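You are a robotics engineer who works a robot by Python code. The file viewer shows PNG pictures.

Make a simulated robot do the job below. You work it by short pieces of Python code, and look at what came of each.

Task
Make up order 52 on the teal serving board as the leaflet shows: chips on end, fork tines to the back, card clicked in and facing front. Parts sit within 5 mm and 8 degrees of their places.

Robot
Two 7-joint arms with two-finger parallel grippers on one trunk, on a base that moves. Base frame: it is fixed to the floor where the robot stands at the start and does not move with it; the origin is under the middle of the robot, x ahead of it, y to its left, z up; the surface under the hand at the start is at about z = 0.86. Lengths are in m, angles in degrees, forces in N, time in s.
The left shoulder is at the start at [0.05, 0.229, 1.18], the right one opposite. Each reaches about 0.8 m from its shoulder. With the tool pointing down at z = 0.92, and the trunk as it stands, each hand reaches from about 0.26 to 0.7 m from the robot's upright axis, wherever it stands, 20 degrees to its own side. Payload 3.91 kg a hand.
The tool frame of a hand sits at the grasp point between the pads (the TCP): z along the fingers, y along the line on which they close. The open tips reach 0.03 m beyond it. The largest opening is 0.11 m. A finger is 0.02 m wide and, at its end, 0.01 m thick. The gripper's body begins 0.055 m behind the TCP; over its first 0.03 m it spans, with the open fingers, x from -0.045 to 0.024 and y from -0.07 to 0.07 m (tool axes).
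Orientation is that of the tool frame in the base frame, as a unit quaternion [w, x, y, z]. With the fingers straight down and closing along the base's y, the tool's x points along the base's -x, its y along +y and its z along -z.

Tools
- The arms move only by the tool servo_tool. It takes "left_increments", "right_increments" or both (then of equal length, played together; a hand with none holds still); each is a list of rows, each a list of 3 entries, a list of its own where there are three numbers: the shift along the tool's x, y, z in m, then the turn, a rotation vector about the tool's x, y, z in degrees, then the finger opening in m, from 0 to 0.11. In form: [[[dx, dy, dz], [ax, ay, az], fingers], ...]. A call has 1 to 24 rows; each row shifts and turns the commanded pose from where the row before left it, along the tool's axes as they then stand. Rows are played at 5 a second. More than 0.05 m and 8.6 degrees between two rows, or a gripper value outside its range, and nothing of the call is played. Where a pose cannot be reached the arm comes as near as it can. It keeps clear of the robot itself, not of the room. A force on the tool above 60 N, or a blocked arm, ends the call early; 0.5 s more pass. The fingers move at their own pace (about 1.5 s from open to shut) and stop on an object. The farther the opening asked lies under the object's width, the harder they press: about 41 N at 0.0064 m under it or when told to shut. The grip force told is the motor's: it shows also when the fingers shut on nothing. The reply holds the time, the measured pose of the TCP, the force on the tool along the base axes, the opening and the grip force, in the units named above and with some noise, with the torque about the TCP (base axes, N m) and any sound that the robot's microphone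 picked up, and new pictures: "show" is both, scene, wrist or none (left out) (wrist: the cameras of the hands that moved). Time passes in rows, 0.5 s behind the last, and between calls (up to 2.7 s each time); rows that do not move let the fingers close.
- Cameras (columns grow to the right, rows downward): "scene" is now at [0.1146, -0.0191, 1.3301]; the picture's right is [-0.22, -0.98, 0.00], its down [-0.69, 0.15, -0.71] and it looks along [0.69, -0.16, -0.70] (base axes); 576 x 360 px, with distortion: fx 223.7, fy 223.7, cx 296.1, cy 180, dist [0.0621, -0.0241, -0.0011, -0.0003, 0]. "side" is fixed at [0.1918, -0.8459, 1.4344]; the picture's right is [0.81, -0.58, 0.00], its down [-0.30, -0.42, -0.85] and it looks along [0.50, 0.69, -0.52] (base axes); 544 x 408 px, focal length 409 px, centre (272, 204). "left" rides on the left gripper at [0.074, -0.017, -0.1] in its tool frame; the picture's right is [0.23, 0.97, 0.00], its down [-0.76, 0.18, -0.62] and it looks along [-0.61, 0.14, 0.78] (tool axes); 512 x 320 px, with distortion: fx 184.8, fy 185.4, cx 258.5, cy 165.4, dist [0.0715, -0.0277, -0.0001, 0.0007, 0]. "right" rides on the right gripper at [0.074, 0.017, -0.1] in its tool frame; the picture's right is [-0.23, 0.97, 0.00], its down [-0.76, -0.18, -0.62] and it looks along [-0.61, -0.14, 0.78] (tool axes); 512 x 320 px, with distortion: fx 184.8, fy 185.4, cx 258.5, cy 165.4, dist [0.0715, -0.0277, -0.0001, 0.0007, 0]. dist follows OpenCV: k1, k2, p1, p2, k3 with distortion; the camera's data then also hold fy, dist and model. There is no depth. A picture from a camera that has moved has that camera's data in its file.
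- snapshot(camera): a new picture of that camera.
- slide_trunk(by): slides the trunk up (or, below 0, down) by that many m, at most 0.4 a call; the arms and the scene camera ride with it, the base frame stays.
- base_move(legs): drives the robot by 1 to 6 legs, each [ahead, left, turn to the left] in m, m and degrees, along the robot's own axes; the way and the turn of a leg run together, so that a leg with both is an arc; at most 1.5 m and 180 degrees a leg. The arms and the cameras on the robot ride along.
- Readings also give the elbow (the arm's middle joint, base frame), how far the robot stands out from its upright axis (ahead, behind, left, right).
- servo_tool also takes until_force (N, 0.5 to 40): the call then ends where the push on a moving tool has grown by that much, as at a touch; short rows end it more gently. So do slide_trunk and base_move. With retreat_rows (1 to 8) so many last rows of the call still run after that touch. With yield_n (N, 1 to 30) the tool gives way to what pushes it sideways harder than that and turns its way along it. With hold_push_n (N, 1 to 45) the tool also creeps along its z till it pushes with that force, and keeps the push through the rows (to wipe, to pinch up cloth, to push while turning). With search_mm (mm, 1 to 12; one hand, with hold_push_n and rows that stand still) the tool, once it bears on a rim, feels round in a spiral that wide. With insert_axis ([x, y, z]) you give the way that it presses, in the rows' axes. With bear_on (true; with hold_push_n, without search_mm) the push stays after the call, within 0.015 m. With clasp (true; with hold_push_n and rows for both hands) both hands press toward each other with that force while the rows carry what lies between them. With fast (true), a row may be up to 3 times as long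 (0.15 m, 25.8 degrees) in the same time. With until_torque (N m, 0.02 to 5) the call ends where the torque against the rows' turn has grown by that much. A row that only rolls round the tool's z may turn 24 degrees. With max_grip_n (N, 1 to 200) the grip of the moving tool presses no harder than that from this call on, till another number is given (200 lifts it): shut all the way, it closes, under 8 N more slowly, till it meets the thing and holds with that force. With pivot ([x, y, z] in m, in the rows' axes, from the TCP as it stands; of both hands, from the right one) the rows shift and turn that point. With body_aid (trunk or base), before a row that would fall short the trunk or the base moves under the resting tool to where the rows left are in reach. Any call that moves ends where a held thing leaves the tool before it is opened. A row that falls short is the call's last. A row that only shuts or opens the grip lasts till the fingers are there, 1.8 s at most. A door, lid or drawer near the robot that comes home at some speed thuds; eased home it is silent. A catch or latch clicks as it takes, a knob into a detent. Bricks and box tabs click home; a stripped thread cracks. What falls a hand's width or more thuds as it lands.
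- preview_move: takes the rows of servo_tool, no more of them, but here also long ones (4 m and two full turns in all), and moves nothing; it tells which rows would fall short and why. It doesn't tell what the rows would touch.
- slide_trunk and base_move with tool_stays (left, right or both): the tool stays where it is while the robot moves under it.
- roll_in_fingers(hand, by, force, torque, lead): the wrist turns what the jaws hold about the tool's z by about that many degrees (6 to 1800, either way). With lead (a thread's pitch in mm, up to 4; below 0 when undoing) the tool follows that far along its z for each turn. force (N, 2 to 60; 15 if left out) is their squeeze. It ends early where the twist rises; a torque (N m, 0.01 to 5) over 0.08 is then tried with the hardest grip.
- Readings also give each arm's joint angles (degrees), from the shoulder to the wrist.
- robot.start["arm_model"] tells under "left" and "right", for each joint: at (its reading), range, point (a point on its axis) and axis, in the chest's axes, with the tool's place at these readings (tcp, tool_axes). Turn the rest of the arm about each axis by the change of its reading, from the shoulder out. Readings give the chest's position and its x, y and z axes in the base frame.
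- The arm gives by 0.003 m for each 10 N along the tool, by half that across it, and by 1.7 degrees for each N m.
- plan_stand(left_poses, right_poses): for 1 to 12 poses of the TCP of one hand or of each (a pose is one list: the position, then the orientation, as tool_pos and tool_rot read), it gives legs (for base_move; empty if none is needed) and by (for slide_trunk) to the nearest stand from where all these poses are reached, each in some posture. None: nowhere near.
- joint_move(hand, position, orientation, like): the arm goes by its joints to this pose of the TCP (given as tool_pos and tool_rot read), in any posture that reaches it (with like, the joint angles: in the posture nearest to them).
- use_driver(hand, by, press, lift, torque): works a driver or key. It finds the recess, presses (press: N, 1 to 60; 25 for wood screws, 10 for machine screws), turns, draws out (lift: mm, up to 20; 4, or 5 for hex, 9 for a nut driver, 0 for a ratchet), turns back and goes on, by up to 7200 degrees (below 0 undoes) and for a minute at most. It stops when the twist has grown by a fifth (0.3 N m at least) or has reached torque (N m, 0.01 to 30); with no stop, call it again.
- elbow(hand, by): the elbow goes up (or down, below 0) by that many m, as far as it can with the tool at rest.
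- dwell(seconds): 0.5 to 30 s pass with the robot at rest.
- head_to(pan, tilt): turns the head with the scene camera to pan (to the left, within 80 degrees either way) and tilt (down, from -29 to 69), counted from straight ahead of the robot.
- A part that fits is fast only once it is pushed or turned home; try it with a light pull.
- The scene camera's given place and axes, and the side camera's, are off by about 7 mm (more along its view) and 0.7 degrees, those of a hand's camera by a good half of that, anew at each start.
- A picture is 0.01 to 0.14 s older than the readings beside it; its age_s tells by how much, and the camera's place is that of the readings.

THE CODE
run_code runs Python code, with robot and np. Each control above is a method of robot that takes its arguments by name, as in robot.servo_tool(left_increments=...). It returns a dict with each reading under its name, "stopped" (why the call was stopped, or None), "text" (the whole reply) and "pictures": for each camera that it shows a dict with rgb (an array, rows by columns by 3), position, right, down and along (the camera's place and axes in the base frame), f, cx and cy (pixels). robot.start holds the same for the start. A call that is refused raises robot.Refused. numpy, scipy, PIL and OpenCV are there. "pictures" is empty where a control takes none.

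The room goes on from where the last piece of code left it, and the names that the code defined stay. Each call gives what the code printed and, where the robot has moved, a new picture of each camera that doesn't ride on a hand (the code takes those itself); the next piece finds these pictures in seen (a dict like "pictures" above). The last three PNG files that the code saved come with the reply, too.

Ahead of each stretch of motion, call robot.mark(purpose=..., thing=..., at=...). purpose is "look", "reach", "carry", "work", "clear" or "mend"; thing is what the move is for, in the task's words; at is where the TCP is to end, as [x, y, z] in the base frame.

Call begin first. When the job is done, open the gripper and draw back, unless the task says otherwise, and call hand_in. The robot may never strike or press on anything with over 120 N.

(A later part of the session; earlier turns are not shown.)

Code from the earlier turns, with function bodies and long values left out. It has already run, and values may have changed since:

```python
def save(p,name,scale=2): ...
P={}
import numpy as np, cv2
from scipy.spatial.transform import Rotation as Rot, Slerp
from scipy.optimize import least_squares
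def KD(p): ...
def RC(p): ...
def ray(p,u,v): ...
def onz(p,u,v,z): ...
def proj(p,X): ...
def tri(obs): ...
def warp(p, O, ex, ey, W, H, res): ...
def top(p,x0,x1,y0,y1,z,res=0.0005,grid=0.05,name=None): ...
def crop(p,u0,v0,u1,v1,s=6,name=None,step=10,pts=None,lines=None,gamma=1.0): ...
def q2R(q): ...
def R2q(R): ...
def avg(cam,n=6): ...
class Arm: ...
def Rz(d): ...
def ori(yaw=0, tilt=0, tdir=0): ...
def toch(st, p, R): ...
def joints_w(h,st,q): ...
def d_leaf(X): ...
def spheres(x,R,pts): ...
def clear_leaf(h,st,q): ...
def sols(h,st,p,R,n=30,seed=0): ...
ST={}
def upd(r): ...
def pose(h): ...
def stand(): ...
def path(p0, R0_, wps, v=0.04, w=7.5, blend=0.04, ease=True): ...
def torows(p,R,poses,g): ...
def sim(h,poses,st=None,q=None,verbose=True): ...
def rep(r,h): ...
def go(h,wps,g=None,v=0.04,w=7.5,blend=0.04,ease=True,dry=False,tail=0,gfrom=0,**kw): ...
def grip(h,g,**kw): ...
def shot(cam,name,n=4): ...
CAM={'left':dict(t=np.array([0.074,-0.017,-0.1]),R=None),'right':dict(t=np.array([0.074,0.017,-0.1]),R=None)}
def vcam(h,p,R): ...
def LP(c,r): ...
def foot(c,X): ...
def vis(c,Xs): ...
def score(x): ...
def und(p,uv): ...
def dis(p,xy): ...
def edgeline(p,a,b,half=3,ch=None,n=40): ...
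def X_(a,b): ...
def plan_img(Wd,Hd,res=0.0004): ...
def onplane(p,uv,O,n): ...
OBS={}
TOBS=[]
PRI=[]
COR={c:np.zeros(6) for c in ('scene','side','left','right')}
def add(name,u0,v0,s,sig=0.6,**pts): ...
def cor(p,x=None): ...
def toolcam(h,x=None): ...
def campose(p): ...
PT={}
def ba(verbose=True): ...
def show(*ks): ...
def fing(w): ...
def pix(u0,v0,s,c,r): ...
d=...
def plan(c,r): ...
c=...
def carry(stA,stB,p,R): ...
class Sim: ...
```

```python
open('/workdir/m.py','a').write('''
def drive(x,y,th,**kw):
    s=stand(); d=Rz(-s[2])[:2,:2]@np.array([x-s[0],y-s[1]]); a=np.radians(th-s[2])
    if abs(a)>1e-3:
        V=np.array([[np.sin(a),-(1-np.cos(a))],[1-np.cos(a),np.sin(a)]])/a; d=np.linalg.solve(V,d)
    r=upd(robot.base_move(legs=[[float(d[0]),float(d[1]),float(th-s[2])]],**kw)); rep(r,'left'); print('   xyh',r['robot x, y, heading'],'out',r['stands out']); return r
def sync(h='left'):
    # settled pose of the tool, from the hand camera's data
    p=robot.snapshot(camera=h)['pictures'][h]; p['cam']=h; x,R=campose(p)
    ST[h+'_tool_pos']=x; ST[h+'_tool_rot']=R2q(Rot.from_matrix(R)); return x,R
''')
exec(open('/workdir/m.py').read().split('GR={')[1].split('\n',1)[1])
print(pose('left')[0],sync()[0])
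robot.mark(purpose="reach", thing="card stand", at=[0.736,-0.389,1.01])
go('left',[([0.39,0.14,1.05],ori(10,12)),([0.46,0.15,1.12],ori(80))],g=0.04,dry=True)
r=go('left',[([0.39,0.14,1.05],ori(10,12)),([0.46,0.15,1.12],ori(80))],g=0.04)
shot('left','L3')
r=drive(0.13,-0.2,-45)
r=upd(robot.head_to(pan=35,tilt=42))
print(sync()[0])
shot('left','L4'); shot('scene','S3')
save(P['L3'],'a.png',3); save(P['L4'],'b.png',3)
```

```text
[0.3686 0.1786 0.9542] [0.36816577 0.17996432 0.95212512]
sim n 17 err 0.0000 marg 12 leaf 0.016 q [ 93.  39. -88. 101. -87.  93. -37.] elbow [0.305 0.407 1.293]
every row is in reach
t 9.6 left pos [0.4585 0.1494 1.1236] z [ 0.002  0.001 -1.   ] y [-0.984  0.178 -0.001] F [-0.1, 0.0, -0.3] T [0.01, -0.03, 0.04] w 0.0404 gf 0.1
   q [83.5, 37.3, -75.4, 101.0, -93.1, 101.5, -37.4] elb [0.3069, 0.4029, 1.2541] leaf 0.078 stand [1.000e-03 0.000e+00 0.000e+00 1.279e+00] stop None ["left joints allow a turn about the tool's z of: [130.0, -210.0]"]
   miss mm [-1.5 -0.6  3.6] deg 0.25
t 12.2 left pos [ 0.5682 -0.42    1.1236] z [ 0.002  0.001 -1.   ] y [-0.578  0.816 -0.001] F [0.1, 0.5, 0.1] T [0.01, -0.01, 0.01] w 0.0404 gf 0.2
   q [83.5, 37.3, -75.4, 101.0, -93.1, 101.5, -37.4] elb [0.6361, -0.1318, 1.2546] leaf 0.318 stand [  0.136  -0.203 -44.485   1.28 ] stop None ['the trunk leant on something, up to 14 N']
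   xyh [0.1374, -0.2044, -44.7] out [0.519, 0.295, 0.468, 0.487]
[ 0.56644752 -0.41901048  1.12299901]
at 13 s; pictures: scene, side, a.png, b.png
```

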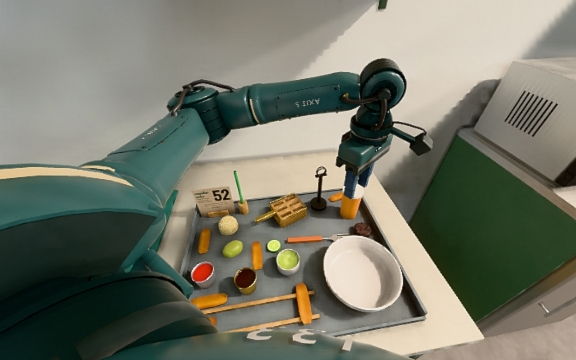

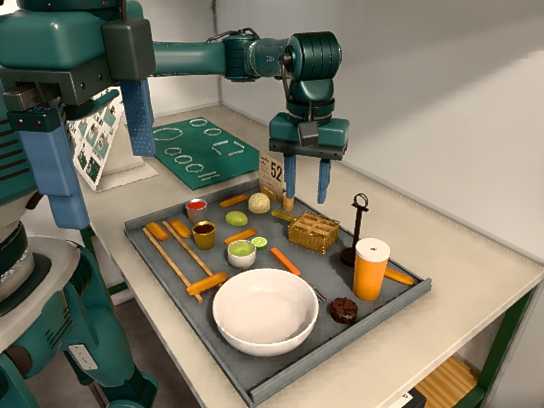

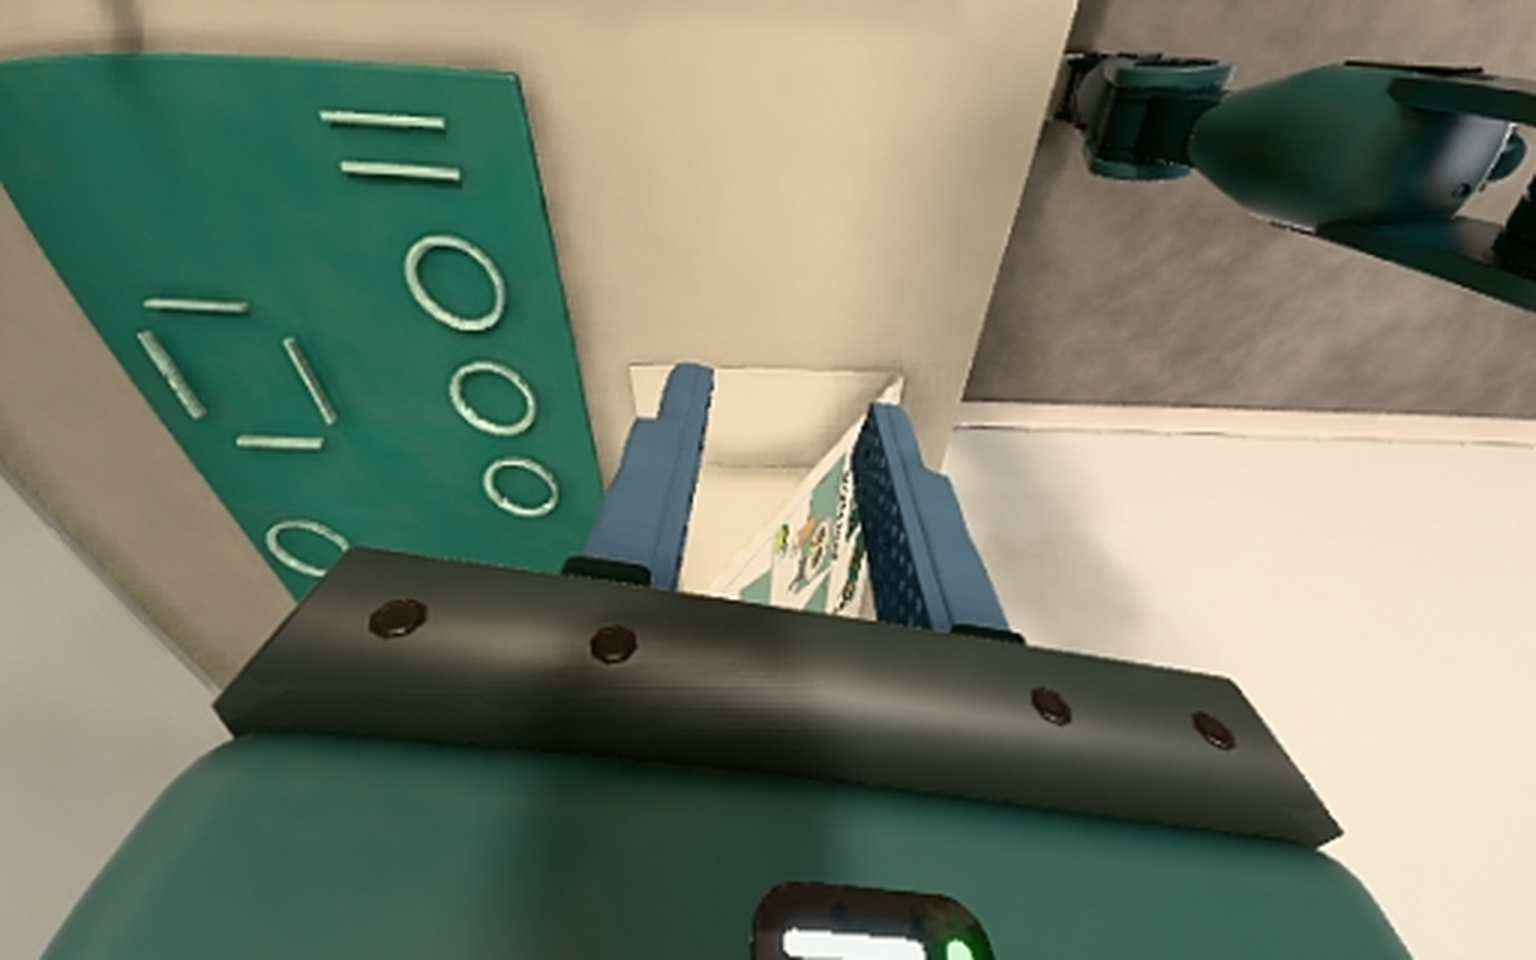

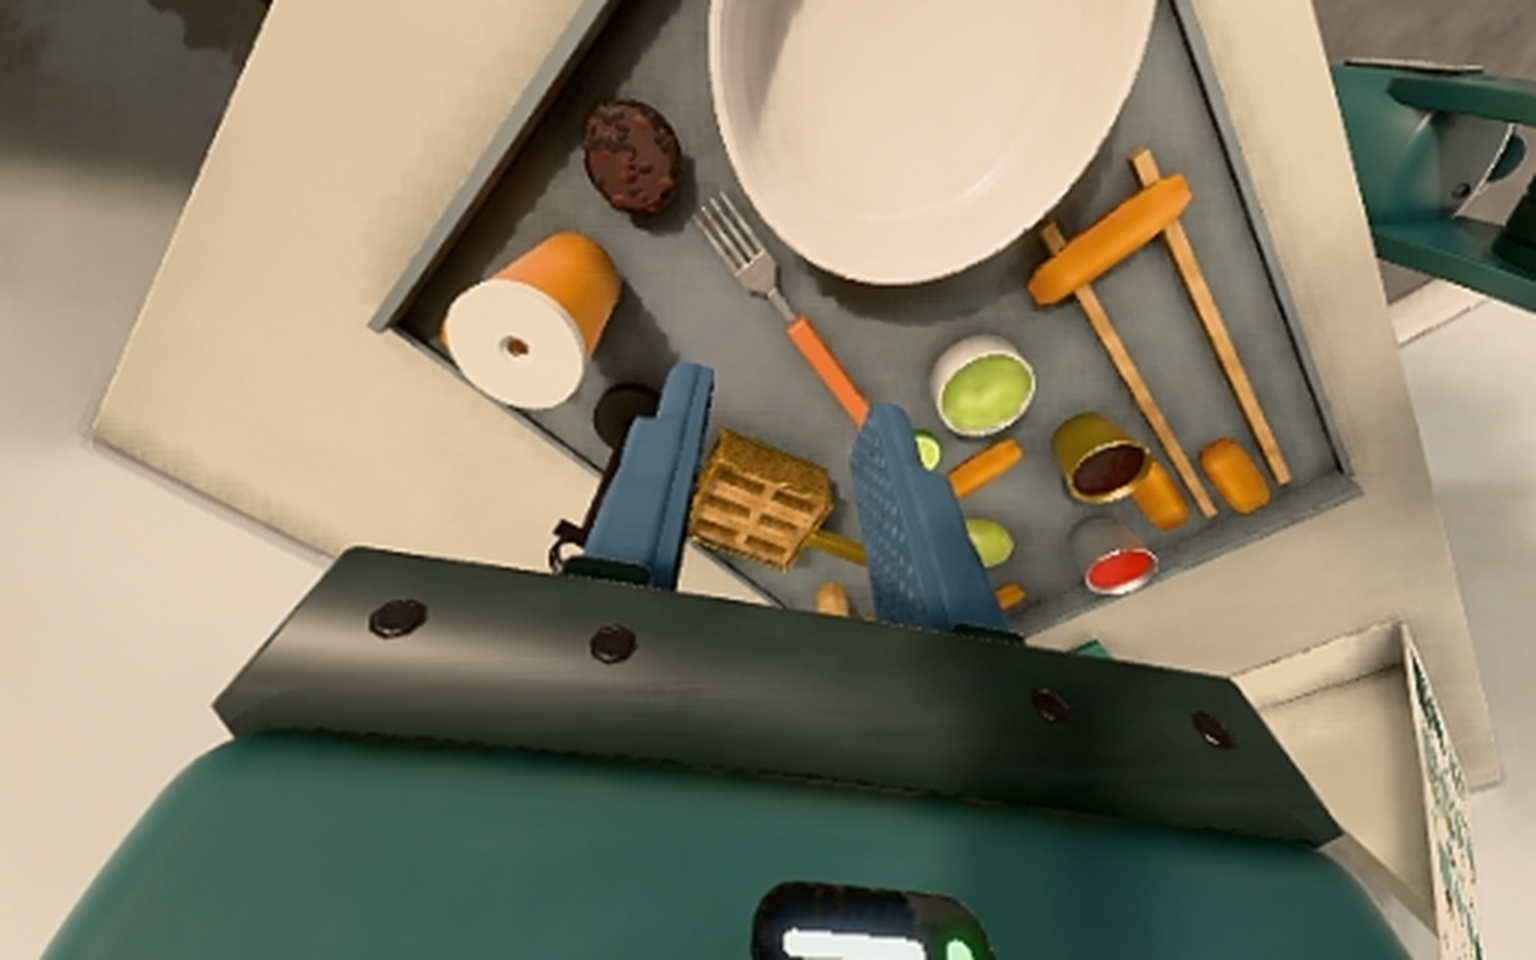

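```python
shot('side','side3',6); shot('right','R3')
crop(P['side3'],0,170,220,408,5,'a.png',step=20,gamma=0.6)
c3=cor('L3'); c4=cor('L4')
print('table edge',[onz(c4,u/3,v/3,0.856).round(3) for u,v in((1313,0),(1400,345),(1480,700))],[onz(c3,u/3,v/3,0.856).round(3) for u,v in((1078,0),(960,400))])
crop(P['L3'],320,0,512,150,7,'b.png',gamma=0.5)
crop(P['L4'],320,0,512,150,7,'c.png',gamma=0.5)
```

```text
table edge [array([ 0.319, -0.314,  0.856]), array([ 0.318, -0.079,  0.856]), array([0.322, 0.482, 0.856])] [array([0.322, 0.052, 0.856]), array([0.321, 0.266, 0.856])]
at 13 s; pictures: a.png, b.png, c.png
```

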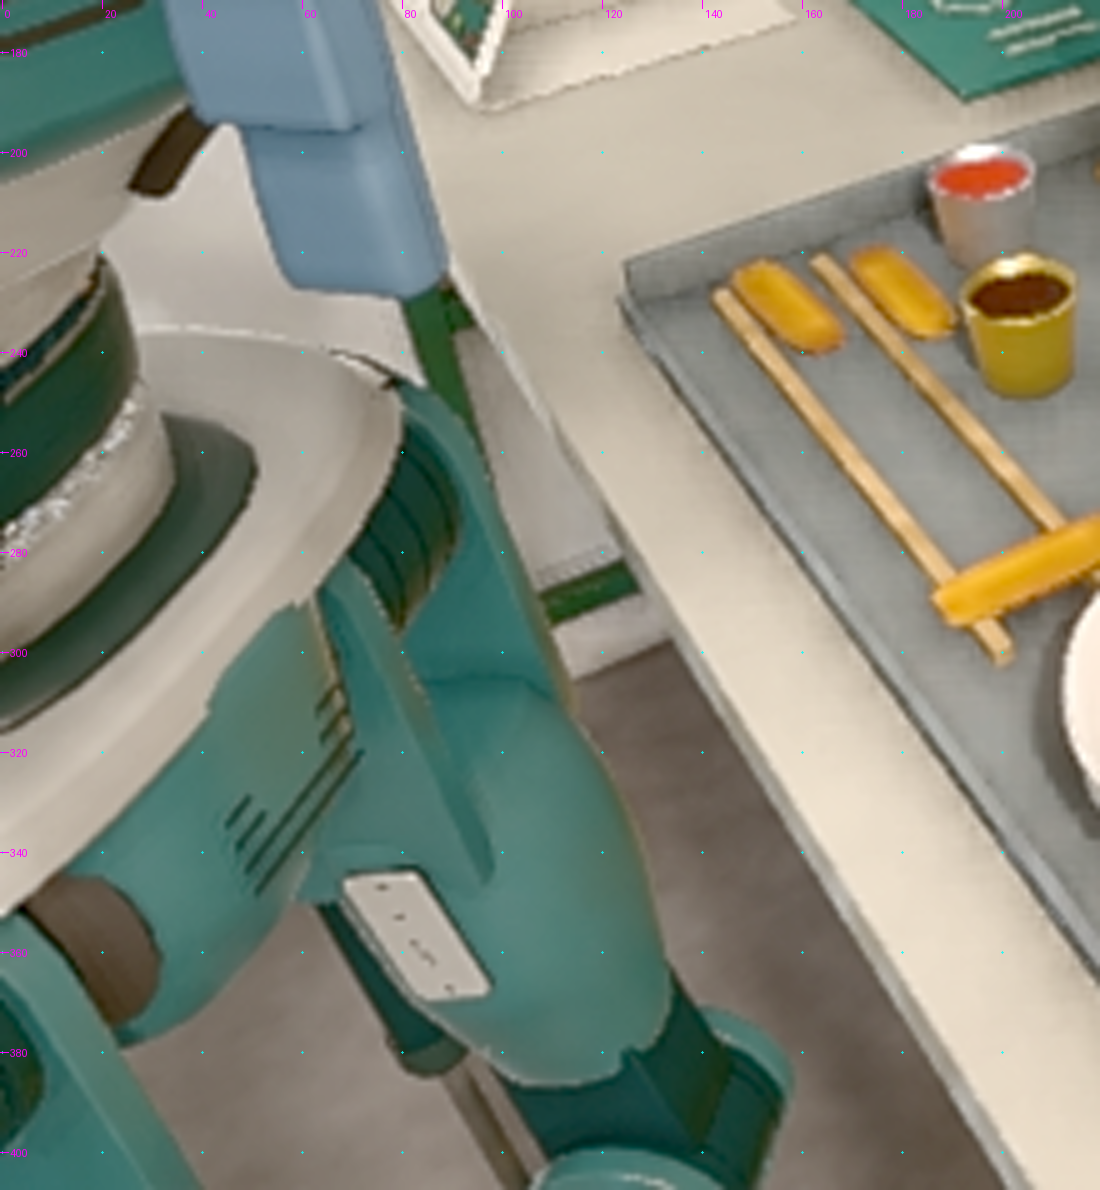

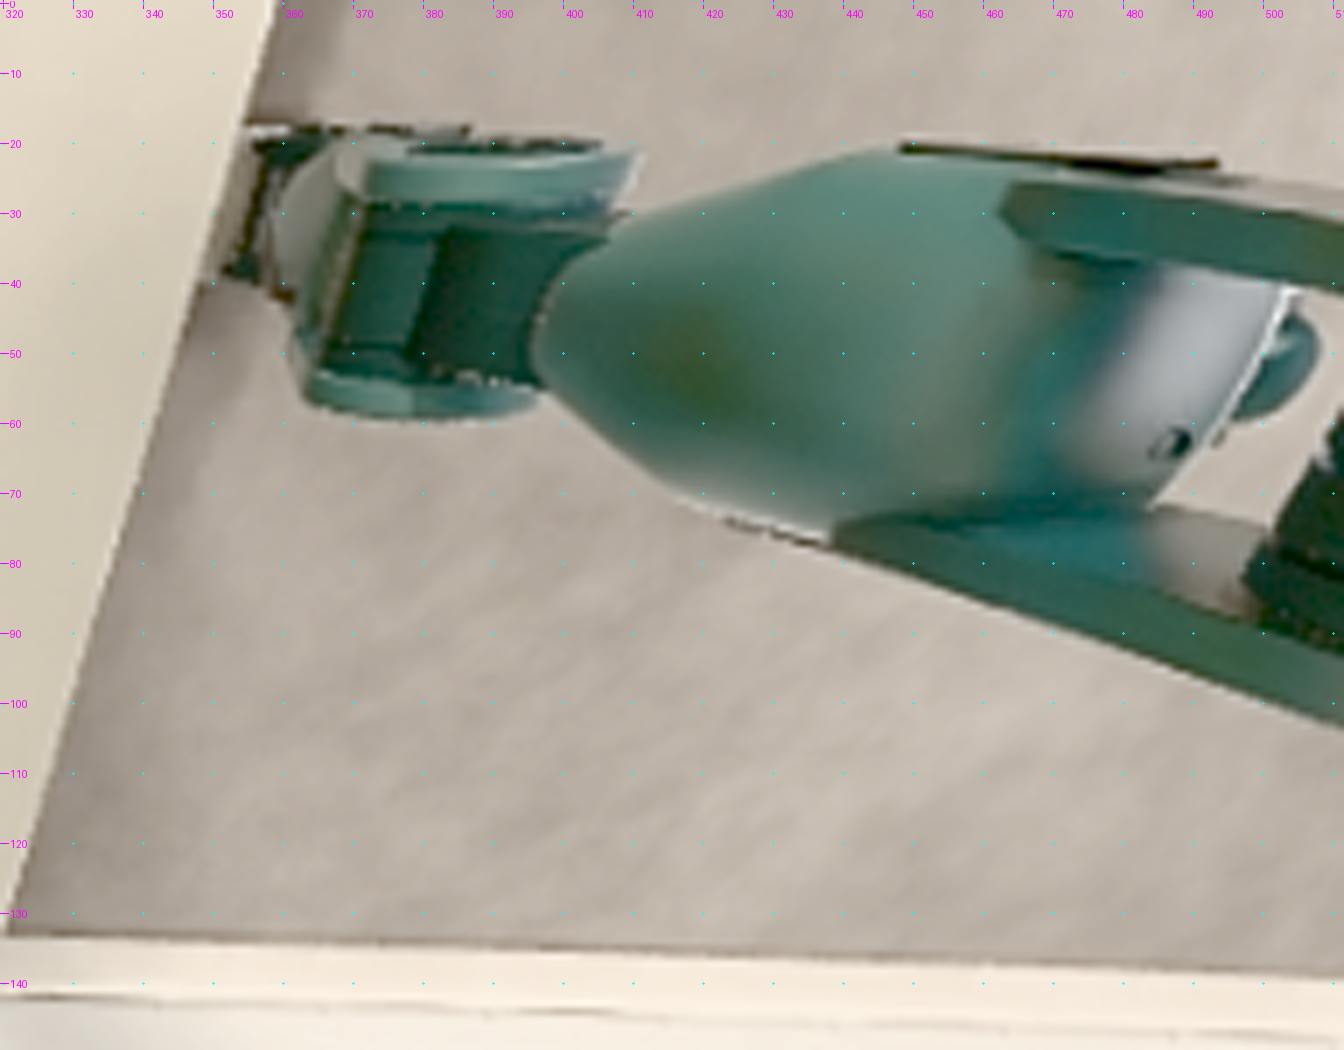

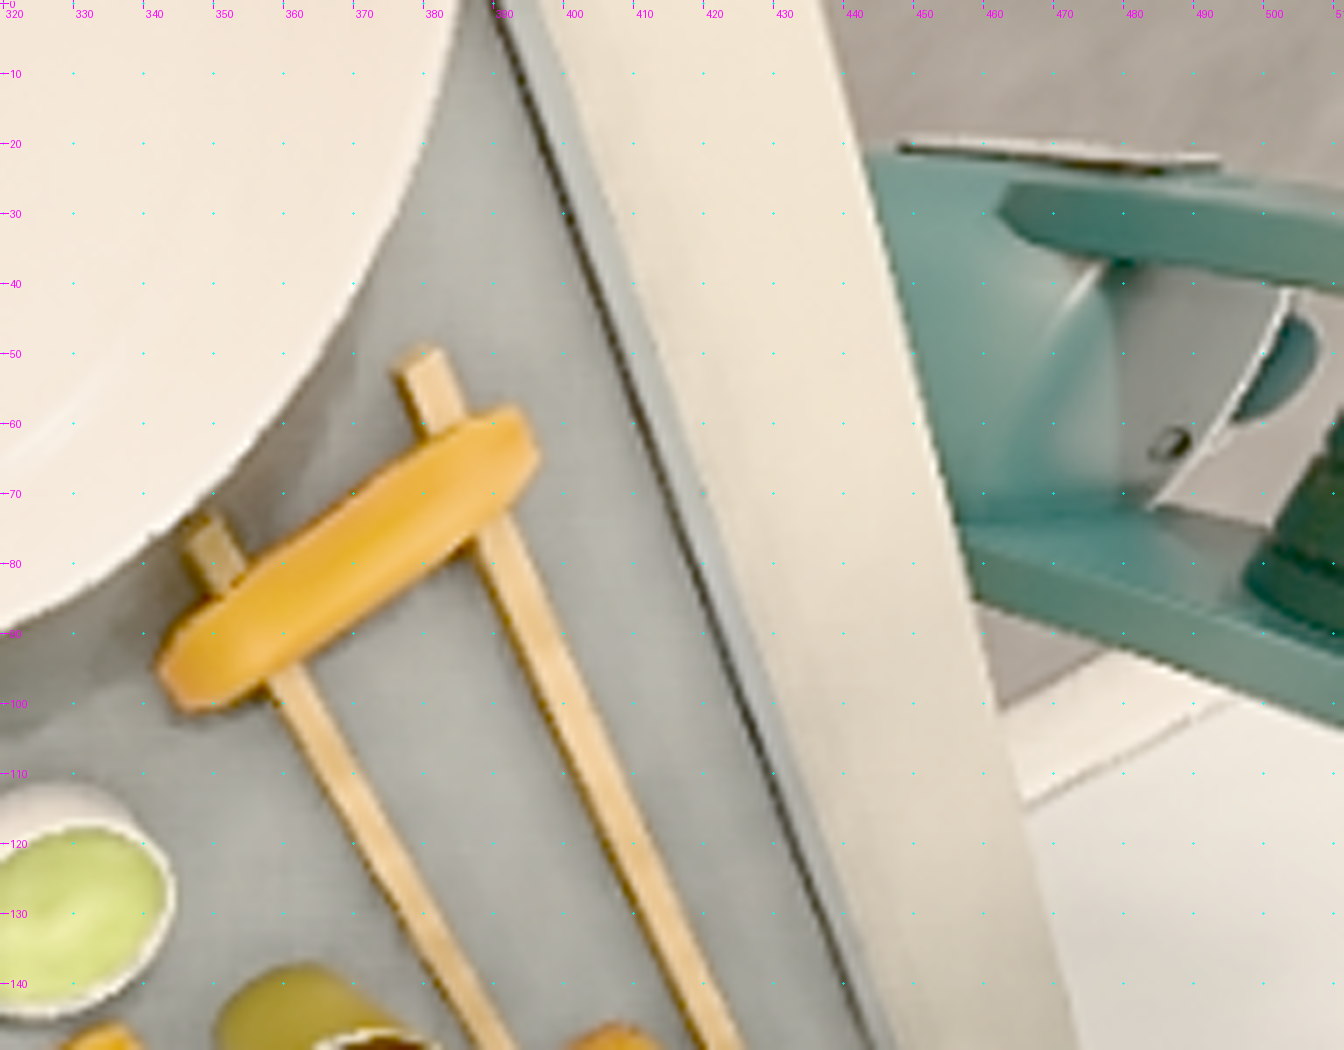

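```python
r=upd(robot.dwell(seconds=0.5)); print(r['text'])
for z in (0.80,0.85,0.9): print(z,[onz(cor('side3'),u,v,z).round(3) for u,v in((80,252),(92,258),(98,268),(110,300),(125,335))])
crop(P['R3'],0,0,512,260,3,'a.png',step=20,gamma=0.6)
```

```text
time_s: 13.9
left_tool_pos: [0.5679, -0.4203, 1.1237]
left_tool_rot: [0.001, -0.303, 0.953, -0.001]
left_wrist_force: [1.0, -0.1, 0.2]
left_mean force: [0.29, -0.15, 0.31]
left_ft_torque: [0.0, 0.0, -0.01]
left_width: 0.0404
left_gripper_force: 0.3
left_joint angles: [83.5, 37.3, -75.4, 101.0, -93.2, 101.5, -37.4]
left_elbow: [0.6361, -0.1318, 1.2546]
right_tool_pos: [0.2573, -0.5323, 1.2986]
right_tool_rot: [0.001, 0.379, 0.925, 0.001]
right_wrist_force: [-0.4, 0.7, -0.4]
right_mean force: [-0.08, -0.12, -0.1]
right_ft_torque: [0.06, 0.02, -0.01]
right_width: 0.11
right_gripper_force: 0.1
right_joint angles: [106.7, 40.9, -65.2, 117.7, 120.1, -113.9, 86.2]
right_elbow: [0.0461, -0.699, 1.3577]
the trunk leant on something, up to 10 N
trunk travel left (down, up): [-0.499, 0.004]
robot x, y, heading: [0.1376, -0.2047, -44.7]
stands out: [0.518, 0.295, 0.468, 0.487]
chest position: [0.1361, -0.203, 1.2801]
chest axes: [[0.7131, -0.7011, 0.0009], [0.7011, 0.7131, 0.0002], [-0.0008, 0.0005, 1.0]]
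head pan, tilt: [34.9, 42.1]
0.8 [array([0.273, 0.078, 0.8  ]), array([0.291, 0.036, 0.8  ]), array([ 0.292, -0.01 ,  0.8  ]), array([ 0.282, -0.131,  0.8  ]), array([ 0.276, -0.242,  0.8  ])]
0.85 [array([0.267, 0.004, 0.85 ]), array([ 0.283, -0.034,  0.85 ]), array([ 0.284, -0.077,  0.85 ]), array([ 0.275, -0.188,  0.85 ]), array([ 0.269, -0.291,  0.85 ])]
0.9 [array([ 0.26 , -0.069,  0.9  ]), array([ 0.275, -0.104,  0.9  ]), array([ 0.276, -0.143,  0.9  ]), array([ 0.267, -0.245,  0.9  ]), array([ 0.262, -0.339,  0.9  ])]
at 14 s; pictures: scene, side, a.png
```

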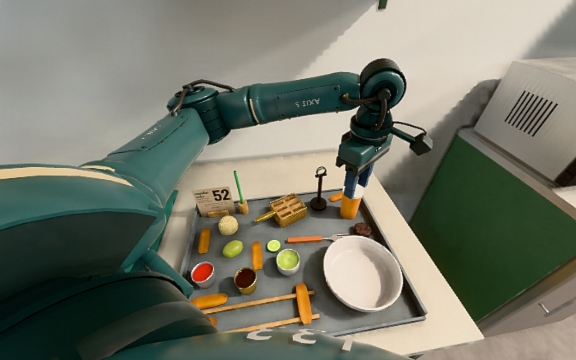

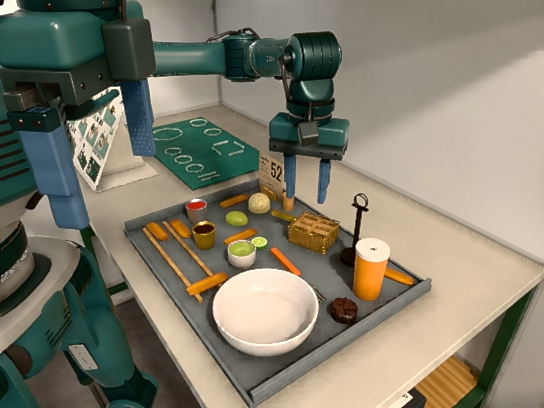

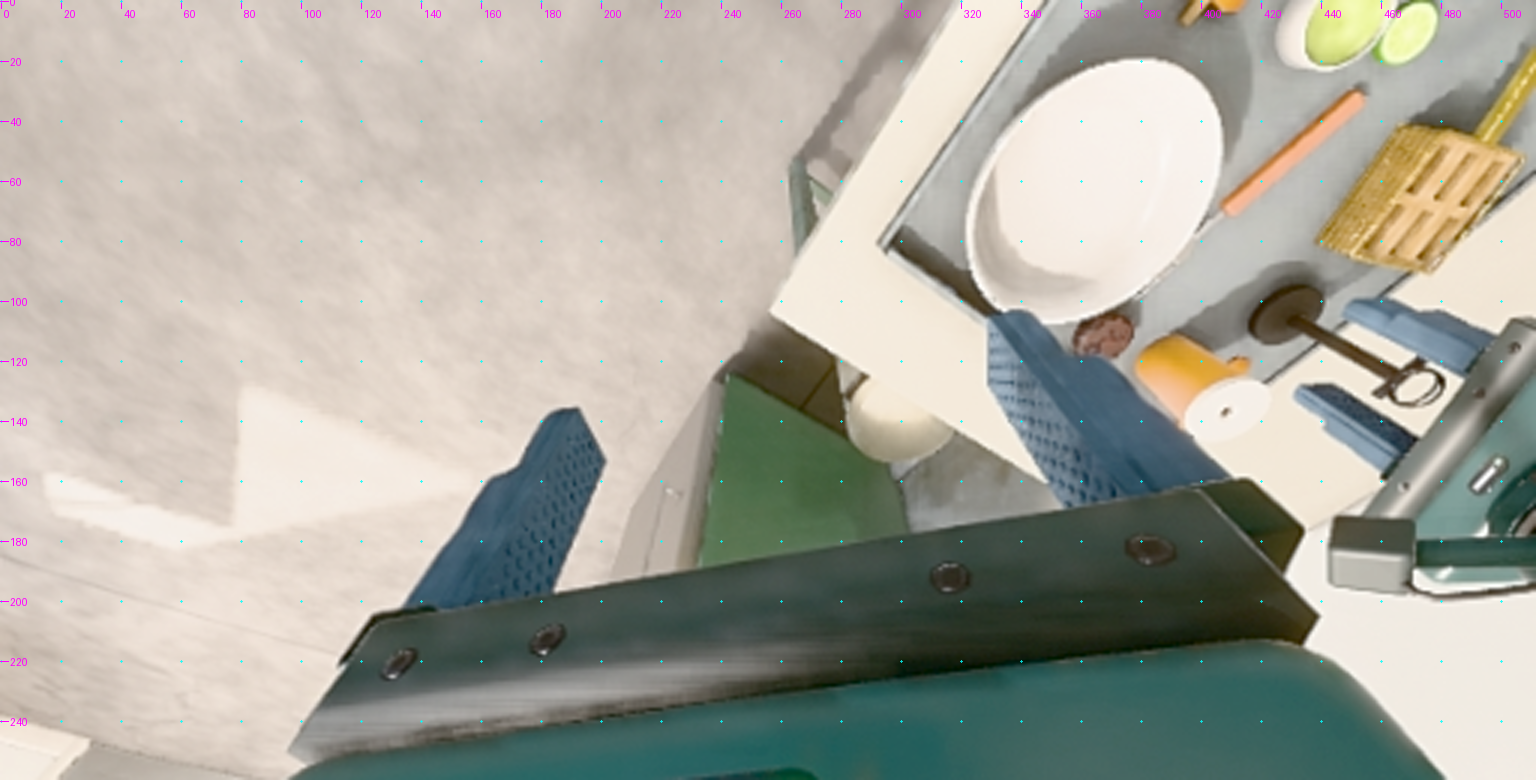

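```python
robot.mark(purpose="mend", thing="base, off the table's edge", at=[0.53,-0.44,1.123])
r=drive(0.098,-0.22,-45)
r=upd(robot.dwell(seconds=0.5)); rep(r,'left')
robot.mark(purpose="reach", thing="card stand", at=[0.736,-0.389,1.01])
sync()
w=[([0.7365,-0.389,1.085],ori(104))]
go('left',w,dry=True)
r=go('left',w,show='none') if 0 else go('left',w)
print(sync()[0])
shot('left','L5',6); shot('scene','S4')
crop(P['L5'],0,0,512,260,3,'a.png',step=20)
crop(P['L5'],200,50,330,190,9,'b.png',gamma=0.5)
```

```text
t 15.3 left pos [ 0.5298 -0.4393  1.1234] z [-0.001  0.002 -1.   ] y [-0.572  0.82   0.002] F [0.2, 0.9, 0.6] T [-0.02, 0.0, -0.03] w 0.0404 gf 0.1
   q [83.5, 37.3, -75.4, 101.0, -93.1, 101.5, -37.5] elb [0.5994, -0.1537, 1.2557] leaf 0.340 stand [  0.098  -0.219 -44.878   1.277] stop None ['the trunk leant on something, up to 10 N']
   xyh [0.1, -0.2181, -45.0] out [0.519, 0.295, 0.467, 0.487]
t 15.8 left pos [ 0.53   -0.4391  1.1232] z [-0.001  0.002 -1.   ] y [-0.572  0.82   0.002] F [-1.1, -0.4, 0.6] T [0.02, -0.02, -0.02] w 0.0404 gf 0.0
   q [83.5, 37.3, -75.4, 101.0, -93.1, 101.5, -37.4] elb [0.5994, -0.1537, 1.2557] leaf 0.340 stand [  0.098  -0.219 -44.878   1.277] stop None []
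sim n 11 err 0.0000 marg 15 leaf 0.323 q [ 89.  44. -88.  67. -91.  90.  -8.] elbow [ 0.605 -0.119  1.273]
every row is in reach
t 18.4 left pos [ 0.7372 -0.3887  1.0845] z [-0.002 -0.003 -1.   ] y [-0.97  -0.244  0.003] F [-0.3, 0.0, 0.0] T [-0.03, -0.02, 0.0] w 0.0404 gf 0.0
   q [81.0, 43.0, -74.4, 66.9, -99.7, 96.0, -8.5] elb [0.6039, -0.119, 1.2486] leaf 0.321 stand [  0.098  -0.219 -44.878   1.277] stop None ["left joints allow a turn about the tool's z of: [160.0, -180.0]"]
   miss mm [ 0.7  0.3 -0.5] deg 0.26
[ 0.73626565 -0.39043139  1.08370204]
at 18 s; pictures: scene, side, a.png, b.png
```

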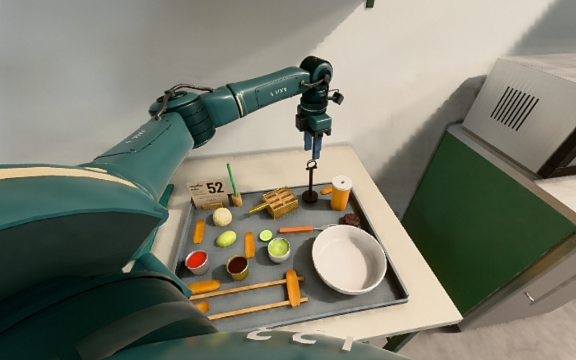

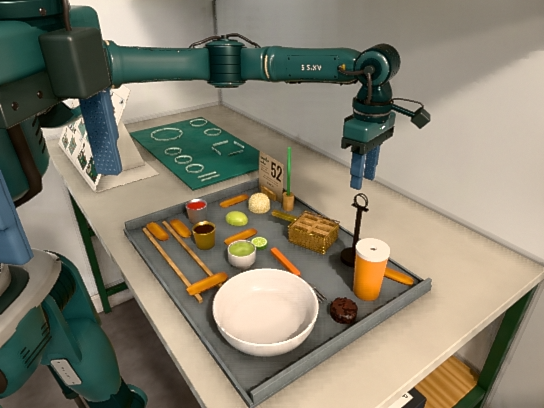

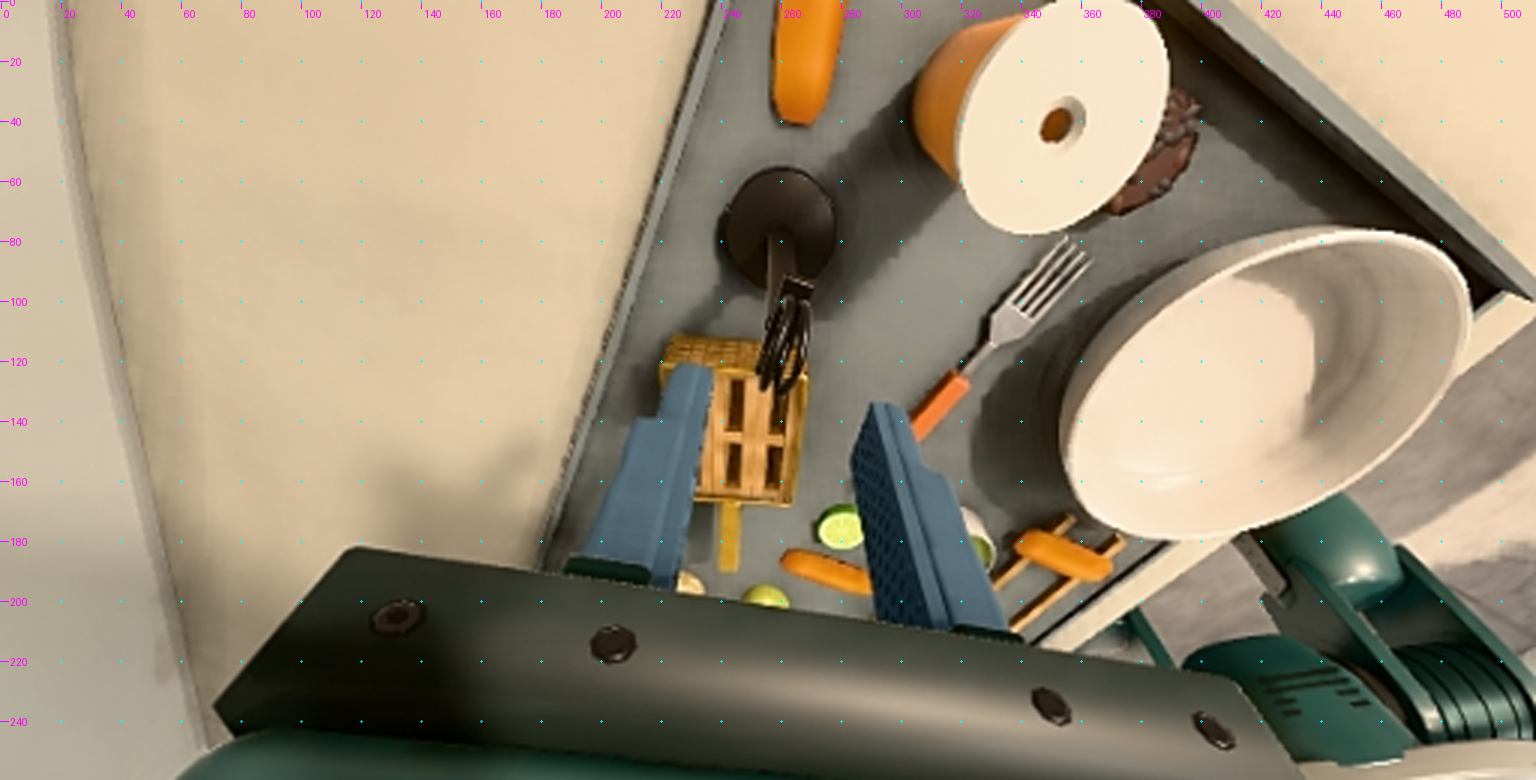

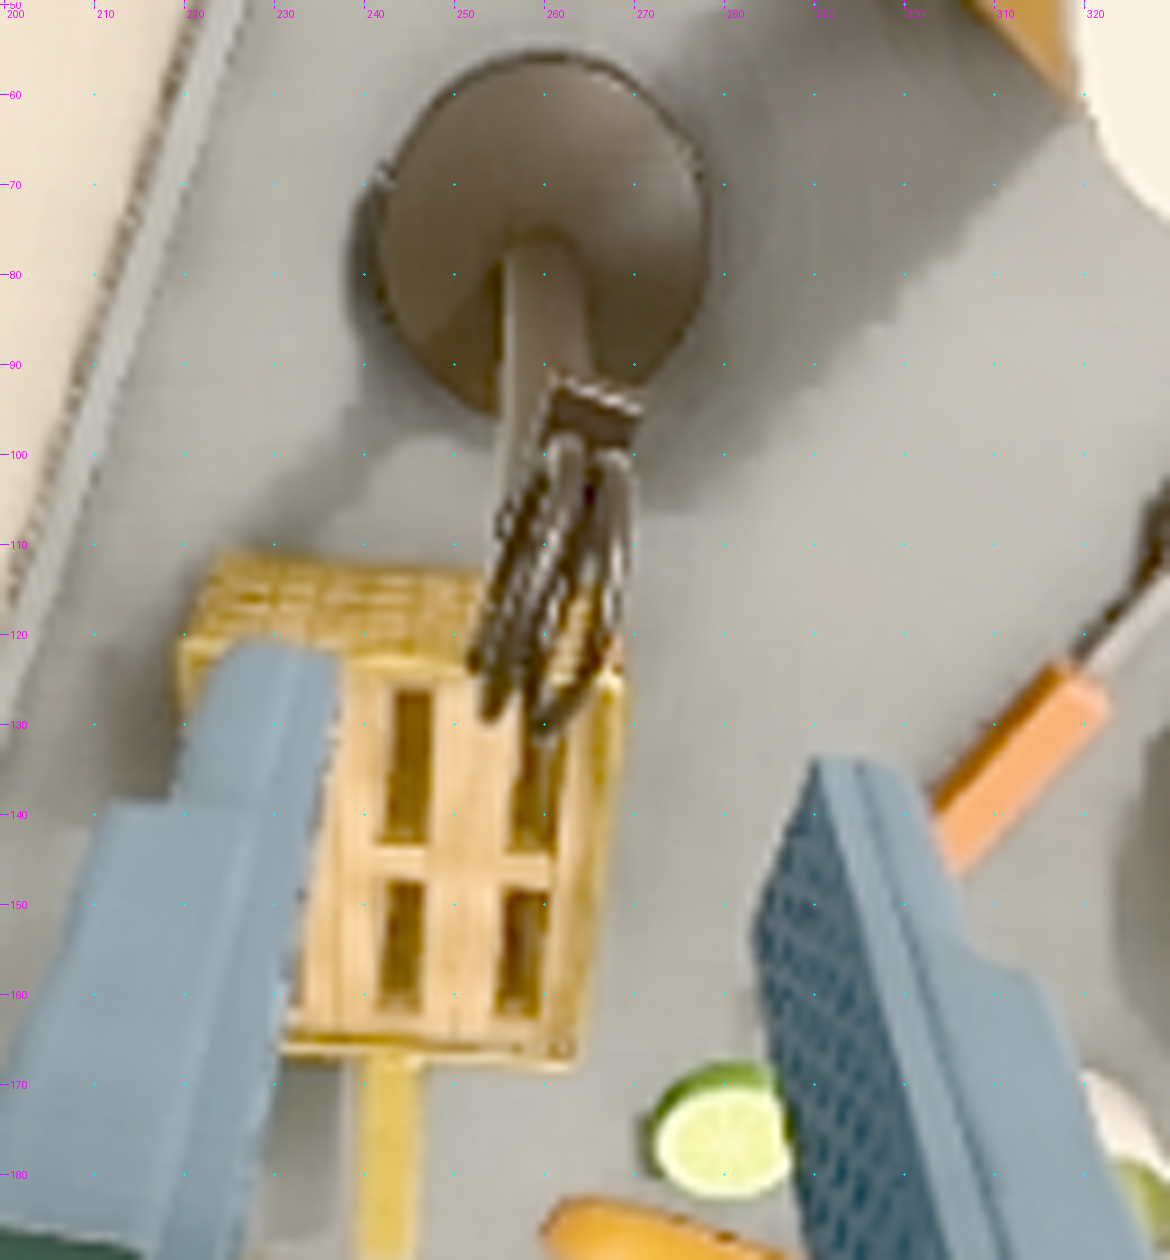

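```python
ps=[robot.snapshot(camera='left')['pictures']['left'] for i in range(6)]
print(np.array([p['position'] for p in ps]), np.array([p['along'] for p in ps]))
for n in ['left','L1','L2','L3','L4','L5']:
    p,R=P[n]['pose']['left']; print(n,(R.T@(P[n]['position']-p)).round(4),np.degrees(Rot.from_matrix(RC(P[n])@R@CAM['left']['R'].T).as_rotvec()).round(2))
p,R=np.array([0.7372,-0.3887,1.0845]),q2R(r['left_tool_rot']).as_matrix(); print((R.T@(P['L5']['position']-p)).round(4))
st=stand(); x,Rk,_=joints_w('left',st,np.radians(r['left_joint angles'])); print(x,r['left_tool_pos'])
```

```text
[[ 0.772  -0.4566  1.1841]
 [ 0.772  -0.4566  1.1841]
 [ 0.772  -0.4566  1.1841]
 [ 0.772  -0.4566  1.1841]
 [ 0.772  -0.4566  1.1841]
 [ 0.772  -0.4566  1.1841]] [[-0.2871  0.5532 -0.782 ]
 [-0.2871  0.5532 -0.782 ]
 [-0.2871  0.5532 -0.782 ]
 [-0.2871  0.5532 -0.782 ]
 [-0.2871  0.5532 -0.782 ]
 [-0.2871  0.5532 -0.782 ]]
left [ 0.0728 -0.0183 -0.1005] [0. 0. 0.]
L1 [ 0.0719 -0.0172 -0.1005] [ 0.17  0.01 -0.03]
L2 [ 0.0747 -0.018  -0.0988] [ 0.07 -0.12 -0.02]
L3 [ 0.0759 -0.02   -0.0992] [ 0.06 -0.06 -0.06]
L4 [ 0.0728 -0.0183 -0.1005] [-0. -0.  0.]
L5 [ 0.0728 -0.0183 -0.1005] [-0. -0. -0.]
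[ 0.0746 -0.0169 -0.0995]
[ 0.73570972 -0.38815223  1.0832831 ] [0.7372, -0.3887, 1.0845]
at 18 s; pictures: none, as the robot has not moved
```

```python
CAM['left']['t']=np.array([0.074,-0.017,-0.1]); CAM['right']['t']=np.array([0.074,0.017,-0.1])
add('L3',0,0,3,0.7,bFR=(514,73),s3=(455,282),s2=(492,399),s1=(520,487),lbb=(629,365))
add('L4',0,0,3,0.7,hole=(514,345),green=(985,392),brown=(1109,469),red=(1122,571),r1R=(1143,151),r1L=(1283,482),r2L=(1209,515))
add('L5',0,0,3,0.7,hole=(1063,122),r1R=(1119,538),r2R=(1070,517))
add('L5',200,50,9,0.5,lime=(725,1141))
add('R3',0,0,3,0.7,hole=(1226,411),ring=(1418,383),lime=(1410,32),fend=(1360,93))
ba(); show()
c=cor('L5')
for z in (0.995,0.998,1.001):
    a=[onz(c,*pix(200,50,9,*u),z) for u in ((555,378),(642,405),(470,672))]
    d=a[2]-a[0]; e=a[1]-a[0]; print(z,np.round(a,4),'dir',np.degrees(np.arctan2(d[1],d[0])),np.linalg.norm(d),np.degrees(np.arctan2(e[1],e[0])),np.linalg.norm(e),'centre',((a[1]+a[2])/2).round(4))
top(c,0.69,0.79,-0.44,-0.34,0.998,res=0.0001,grid=0.01,name='a.png')
top(c,0.69,0.79,-0.44,-0.34,0.872,res=0.0001,grid=0.01,name='b.png')
top(cor('L3'),0.57,0.92,0.07,0.5,0.868,res=0.0003,name='c.png')
```

```text
scene [ 1.1  6.3 -1.1] [-0.71  0.42 -0.06]
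side [-1.5  7.7 -0. ] [ 0.12 -0.22 -0.12]
left [-1.9 -1.6  0.6] [ 0.37  0.26 -0.14]
right [ 0.3  5.4 -3.1] [ 0.53 -0.07  0.02]
L1 rms 0.39 [] [-0.4 -0.3 -0.2]; L2 rms 0.65 [] [ 0.6  0.  -0.3]; L3 rms 0.29 [] [0.2 0.3 0.2]; L4 rms 0.61 [] [-0.3  0.1  0.3]; L5 rms 0.65 [] [ 0.5  0.  -0.3]; R1 rms 0.26 [] [ 0.1  0.  -0. ]; R3 rms 0.51 [] [-0.  -0.  -0.1]; S2 rms 0.42 [] [-0.  -0.  -0.1]; leaf rms 0.52 [] [0.2 0.3 0. ]; left rms 0.38 [] [-0.1 -0.2  0.5]; right rms 0.45 [] [-0.1  0.3 -0.1]; scene rms 0.37 [] [-0.2 -0.2  0.1]; side rms 0.44 [] [ 0.  0. -0.]; side2 rms 0.24 [] [-0. -0.  0.]; tool [[0.1, -0.1], [-0.0, -0.1], [-0.2, -0.3], [-0.0, -0.2], [-0.1, 0.3], [-0.3, 0.6]]
bBL [0.8995, 0.6203, 0.8623]; bBR [0.8993, 0.0939, 0.8624]; bFR [0.5988, 0.0938, 0.8624]; bar [0.7379, -0.3903, 0.997]; brown [0.5039, -0.1577, 0.9105]; cTL [0.7555, -0.0117, 0.9768]; cTR [0.7568, -0.1167, 0.9753]; cupr [0.8456, 0.4275, 0.8717]; fend [0.6132, -0.2689, 0.8739]; green [0.5368, -0.2615, 0.9033]; hole [0.6848, -0.4781, 0.9715]; lBR [0.3698, 0.247, 0.8622]; lTR [0.5236, 0.2501, 1.1185]; lbb [0.5621, 0.2499, 0.8582]; lime [0.6025, -0.2295, 0.8737]; r1L [0.411, -0.0245, 0.8729]; r1R [0.4108, -0.3146, 0.8727]; r2L [0.4612, -0.024, 0.873]; r2R [0.4614, -0.3142, 0.8729]; red [0.5359, -0.057, 0.91]; ring [0.7377, -0.3899, 1.0125]; s1 [0.6559, 0.3531, 0.8716]; s2 [0.6564, 0.2746, 0.8718]; s3 [0.656, 0.1958, 0.8717]; straw [0.7501, -0.1443, 1.0354]; barL [0.7339, -0.3722, 0.9961]; barR [0.7408, -0.4091, 0.9983]; corner [1.0472, 0.7319, 0.8557]
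0.995 [[ 0.7451 -0.4053  0.995 ]
 [ 0.7353 -0.4071  0.995 ]
 [ 0.7384 -0.37    0.995 ]] dir 100.74799337677199 0.03591204318576798 -169.51381192191906 0.010008962997437192 centre [ 0.7369 -0.3885  0.995 ]
0.998 [[ 0.7456 -0.4061  0.998 ]
 [ 0.7359 -0.4079  0.998 ]
 [ 0.739  -0.3714  0.998 ]] dir 100.7479933767719 0.03533793448893363 -169.51381192191886 0.009848954482371728 centre [ 0.7375 -0.3896  0.998 ]
1.001 [[ 0.7461 -0.4069  1.001 ]
 [ 0.7365 -0.4087  1.001 ]
 [ 0.7396 -0.3728  1.001 ]] dir 100.7479933767718 0.03476382579209933 -169.51381192191897 0.009688945967306255 centre [ 0.7381 -0.3907  1.001 ]
at 18 s; pictures: a.png, b.png, c.png
```

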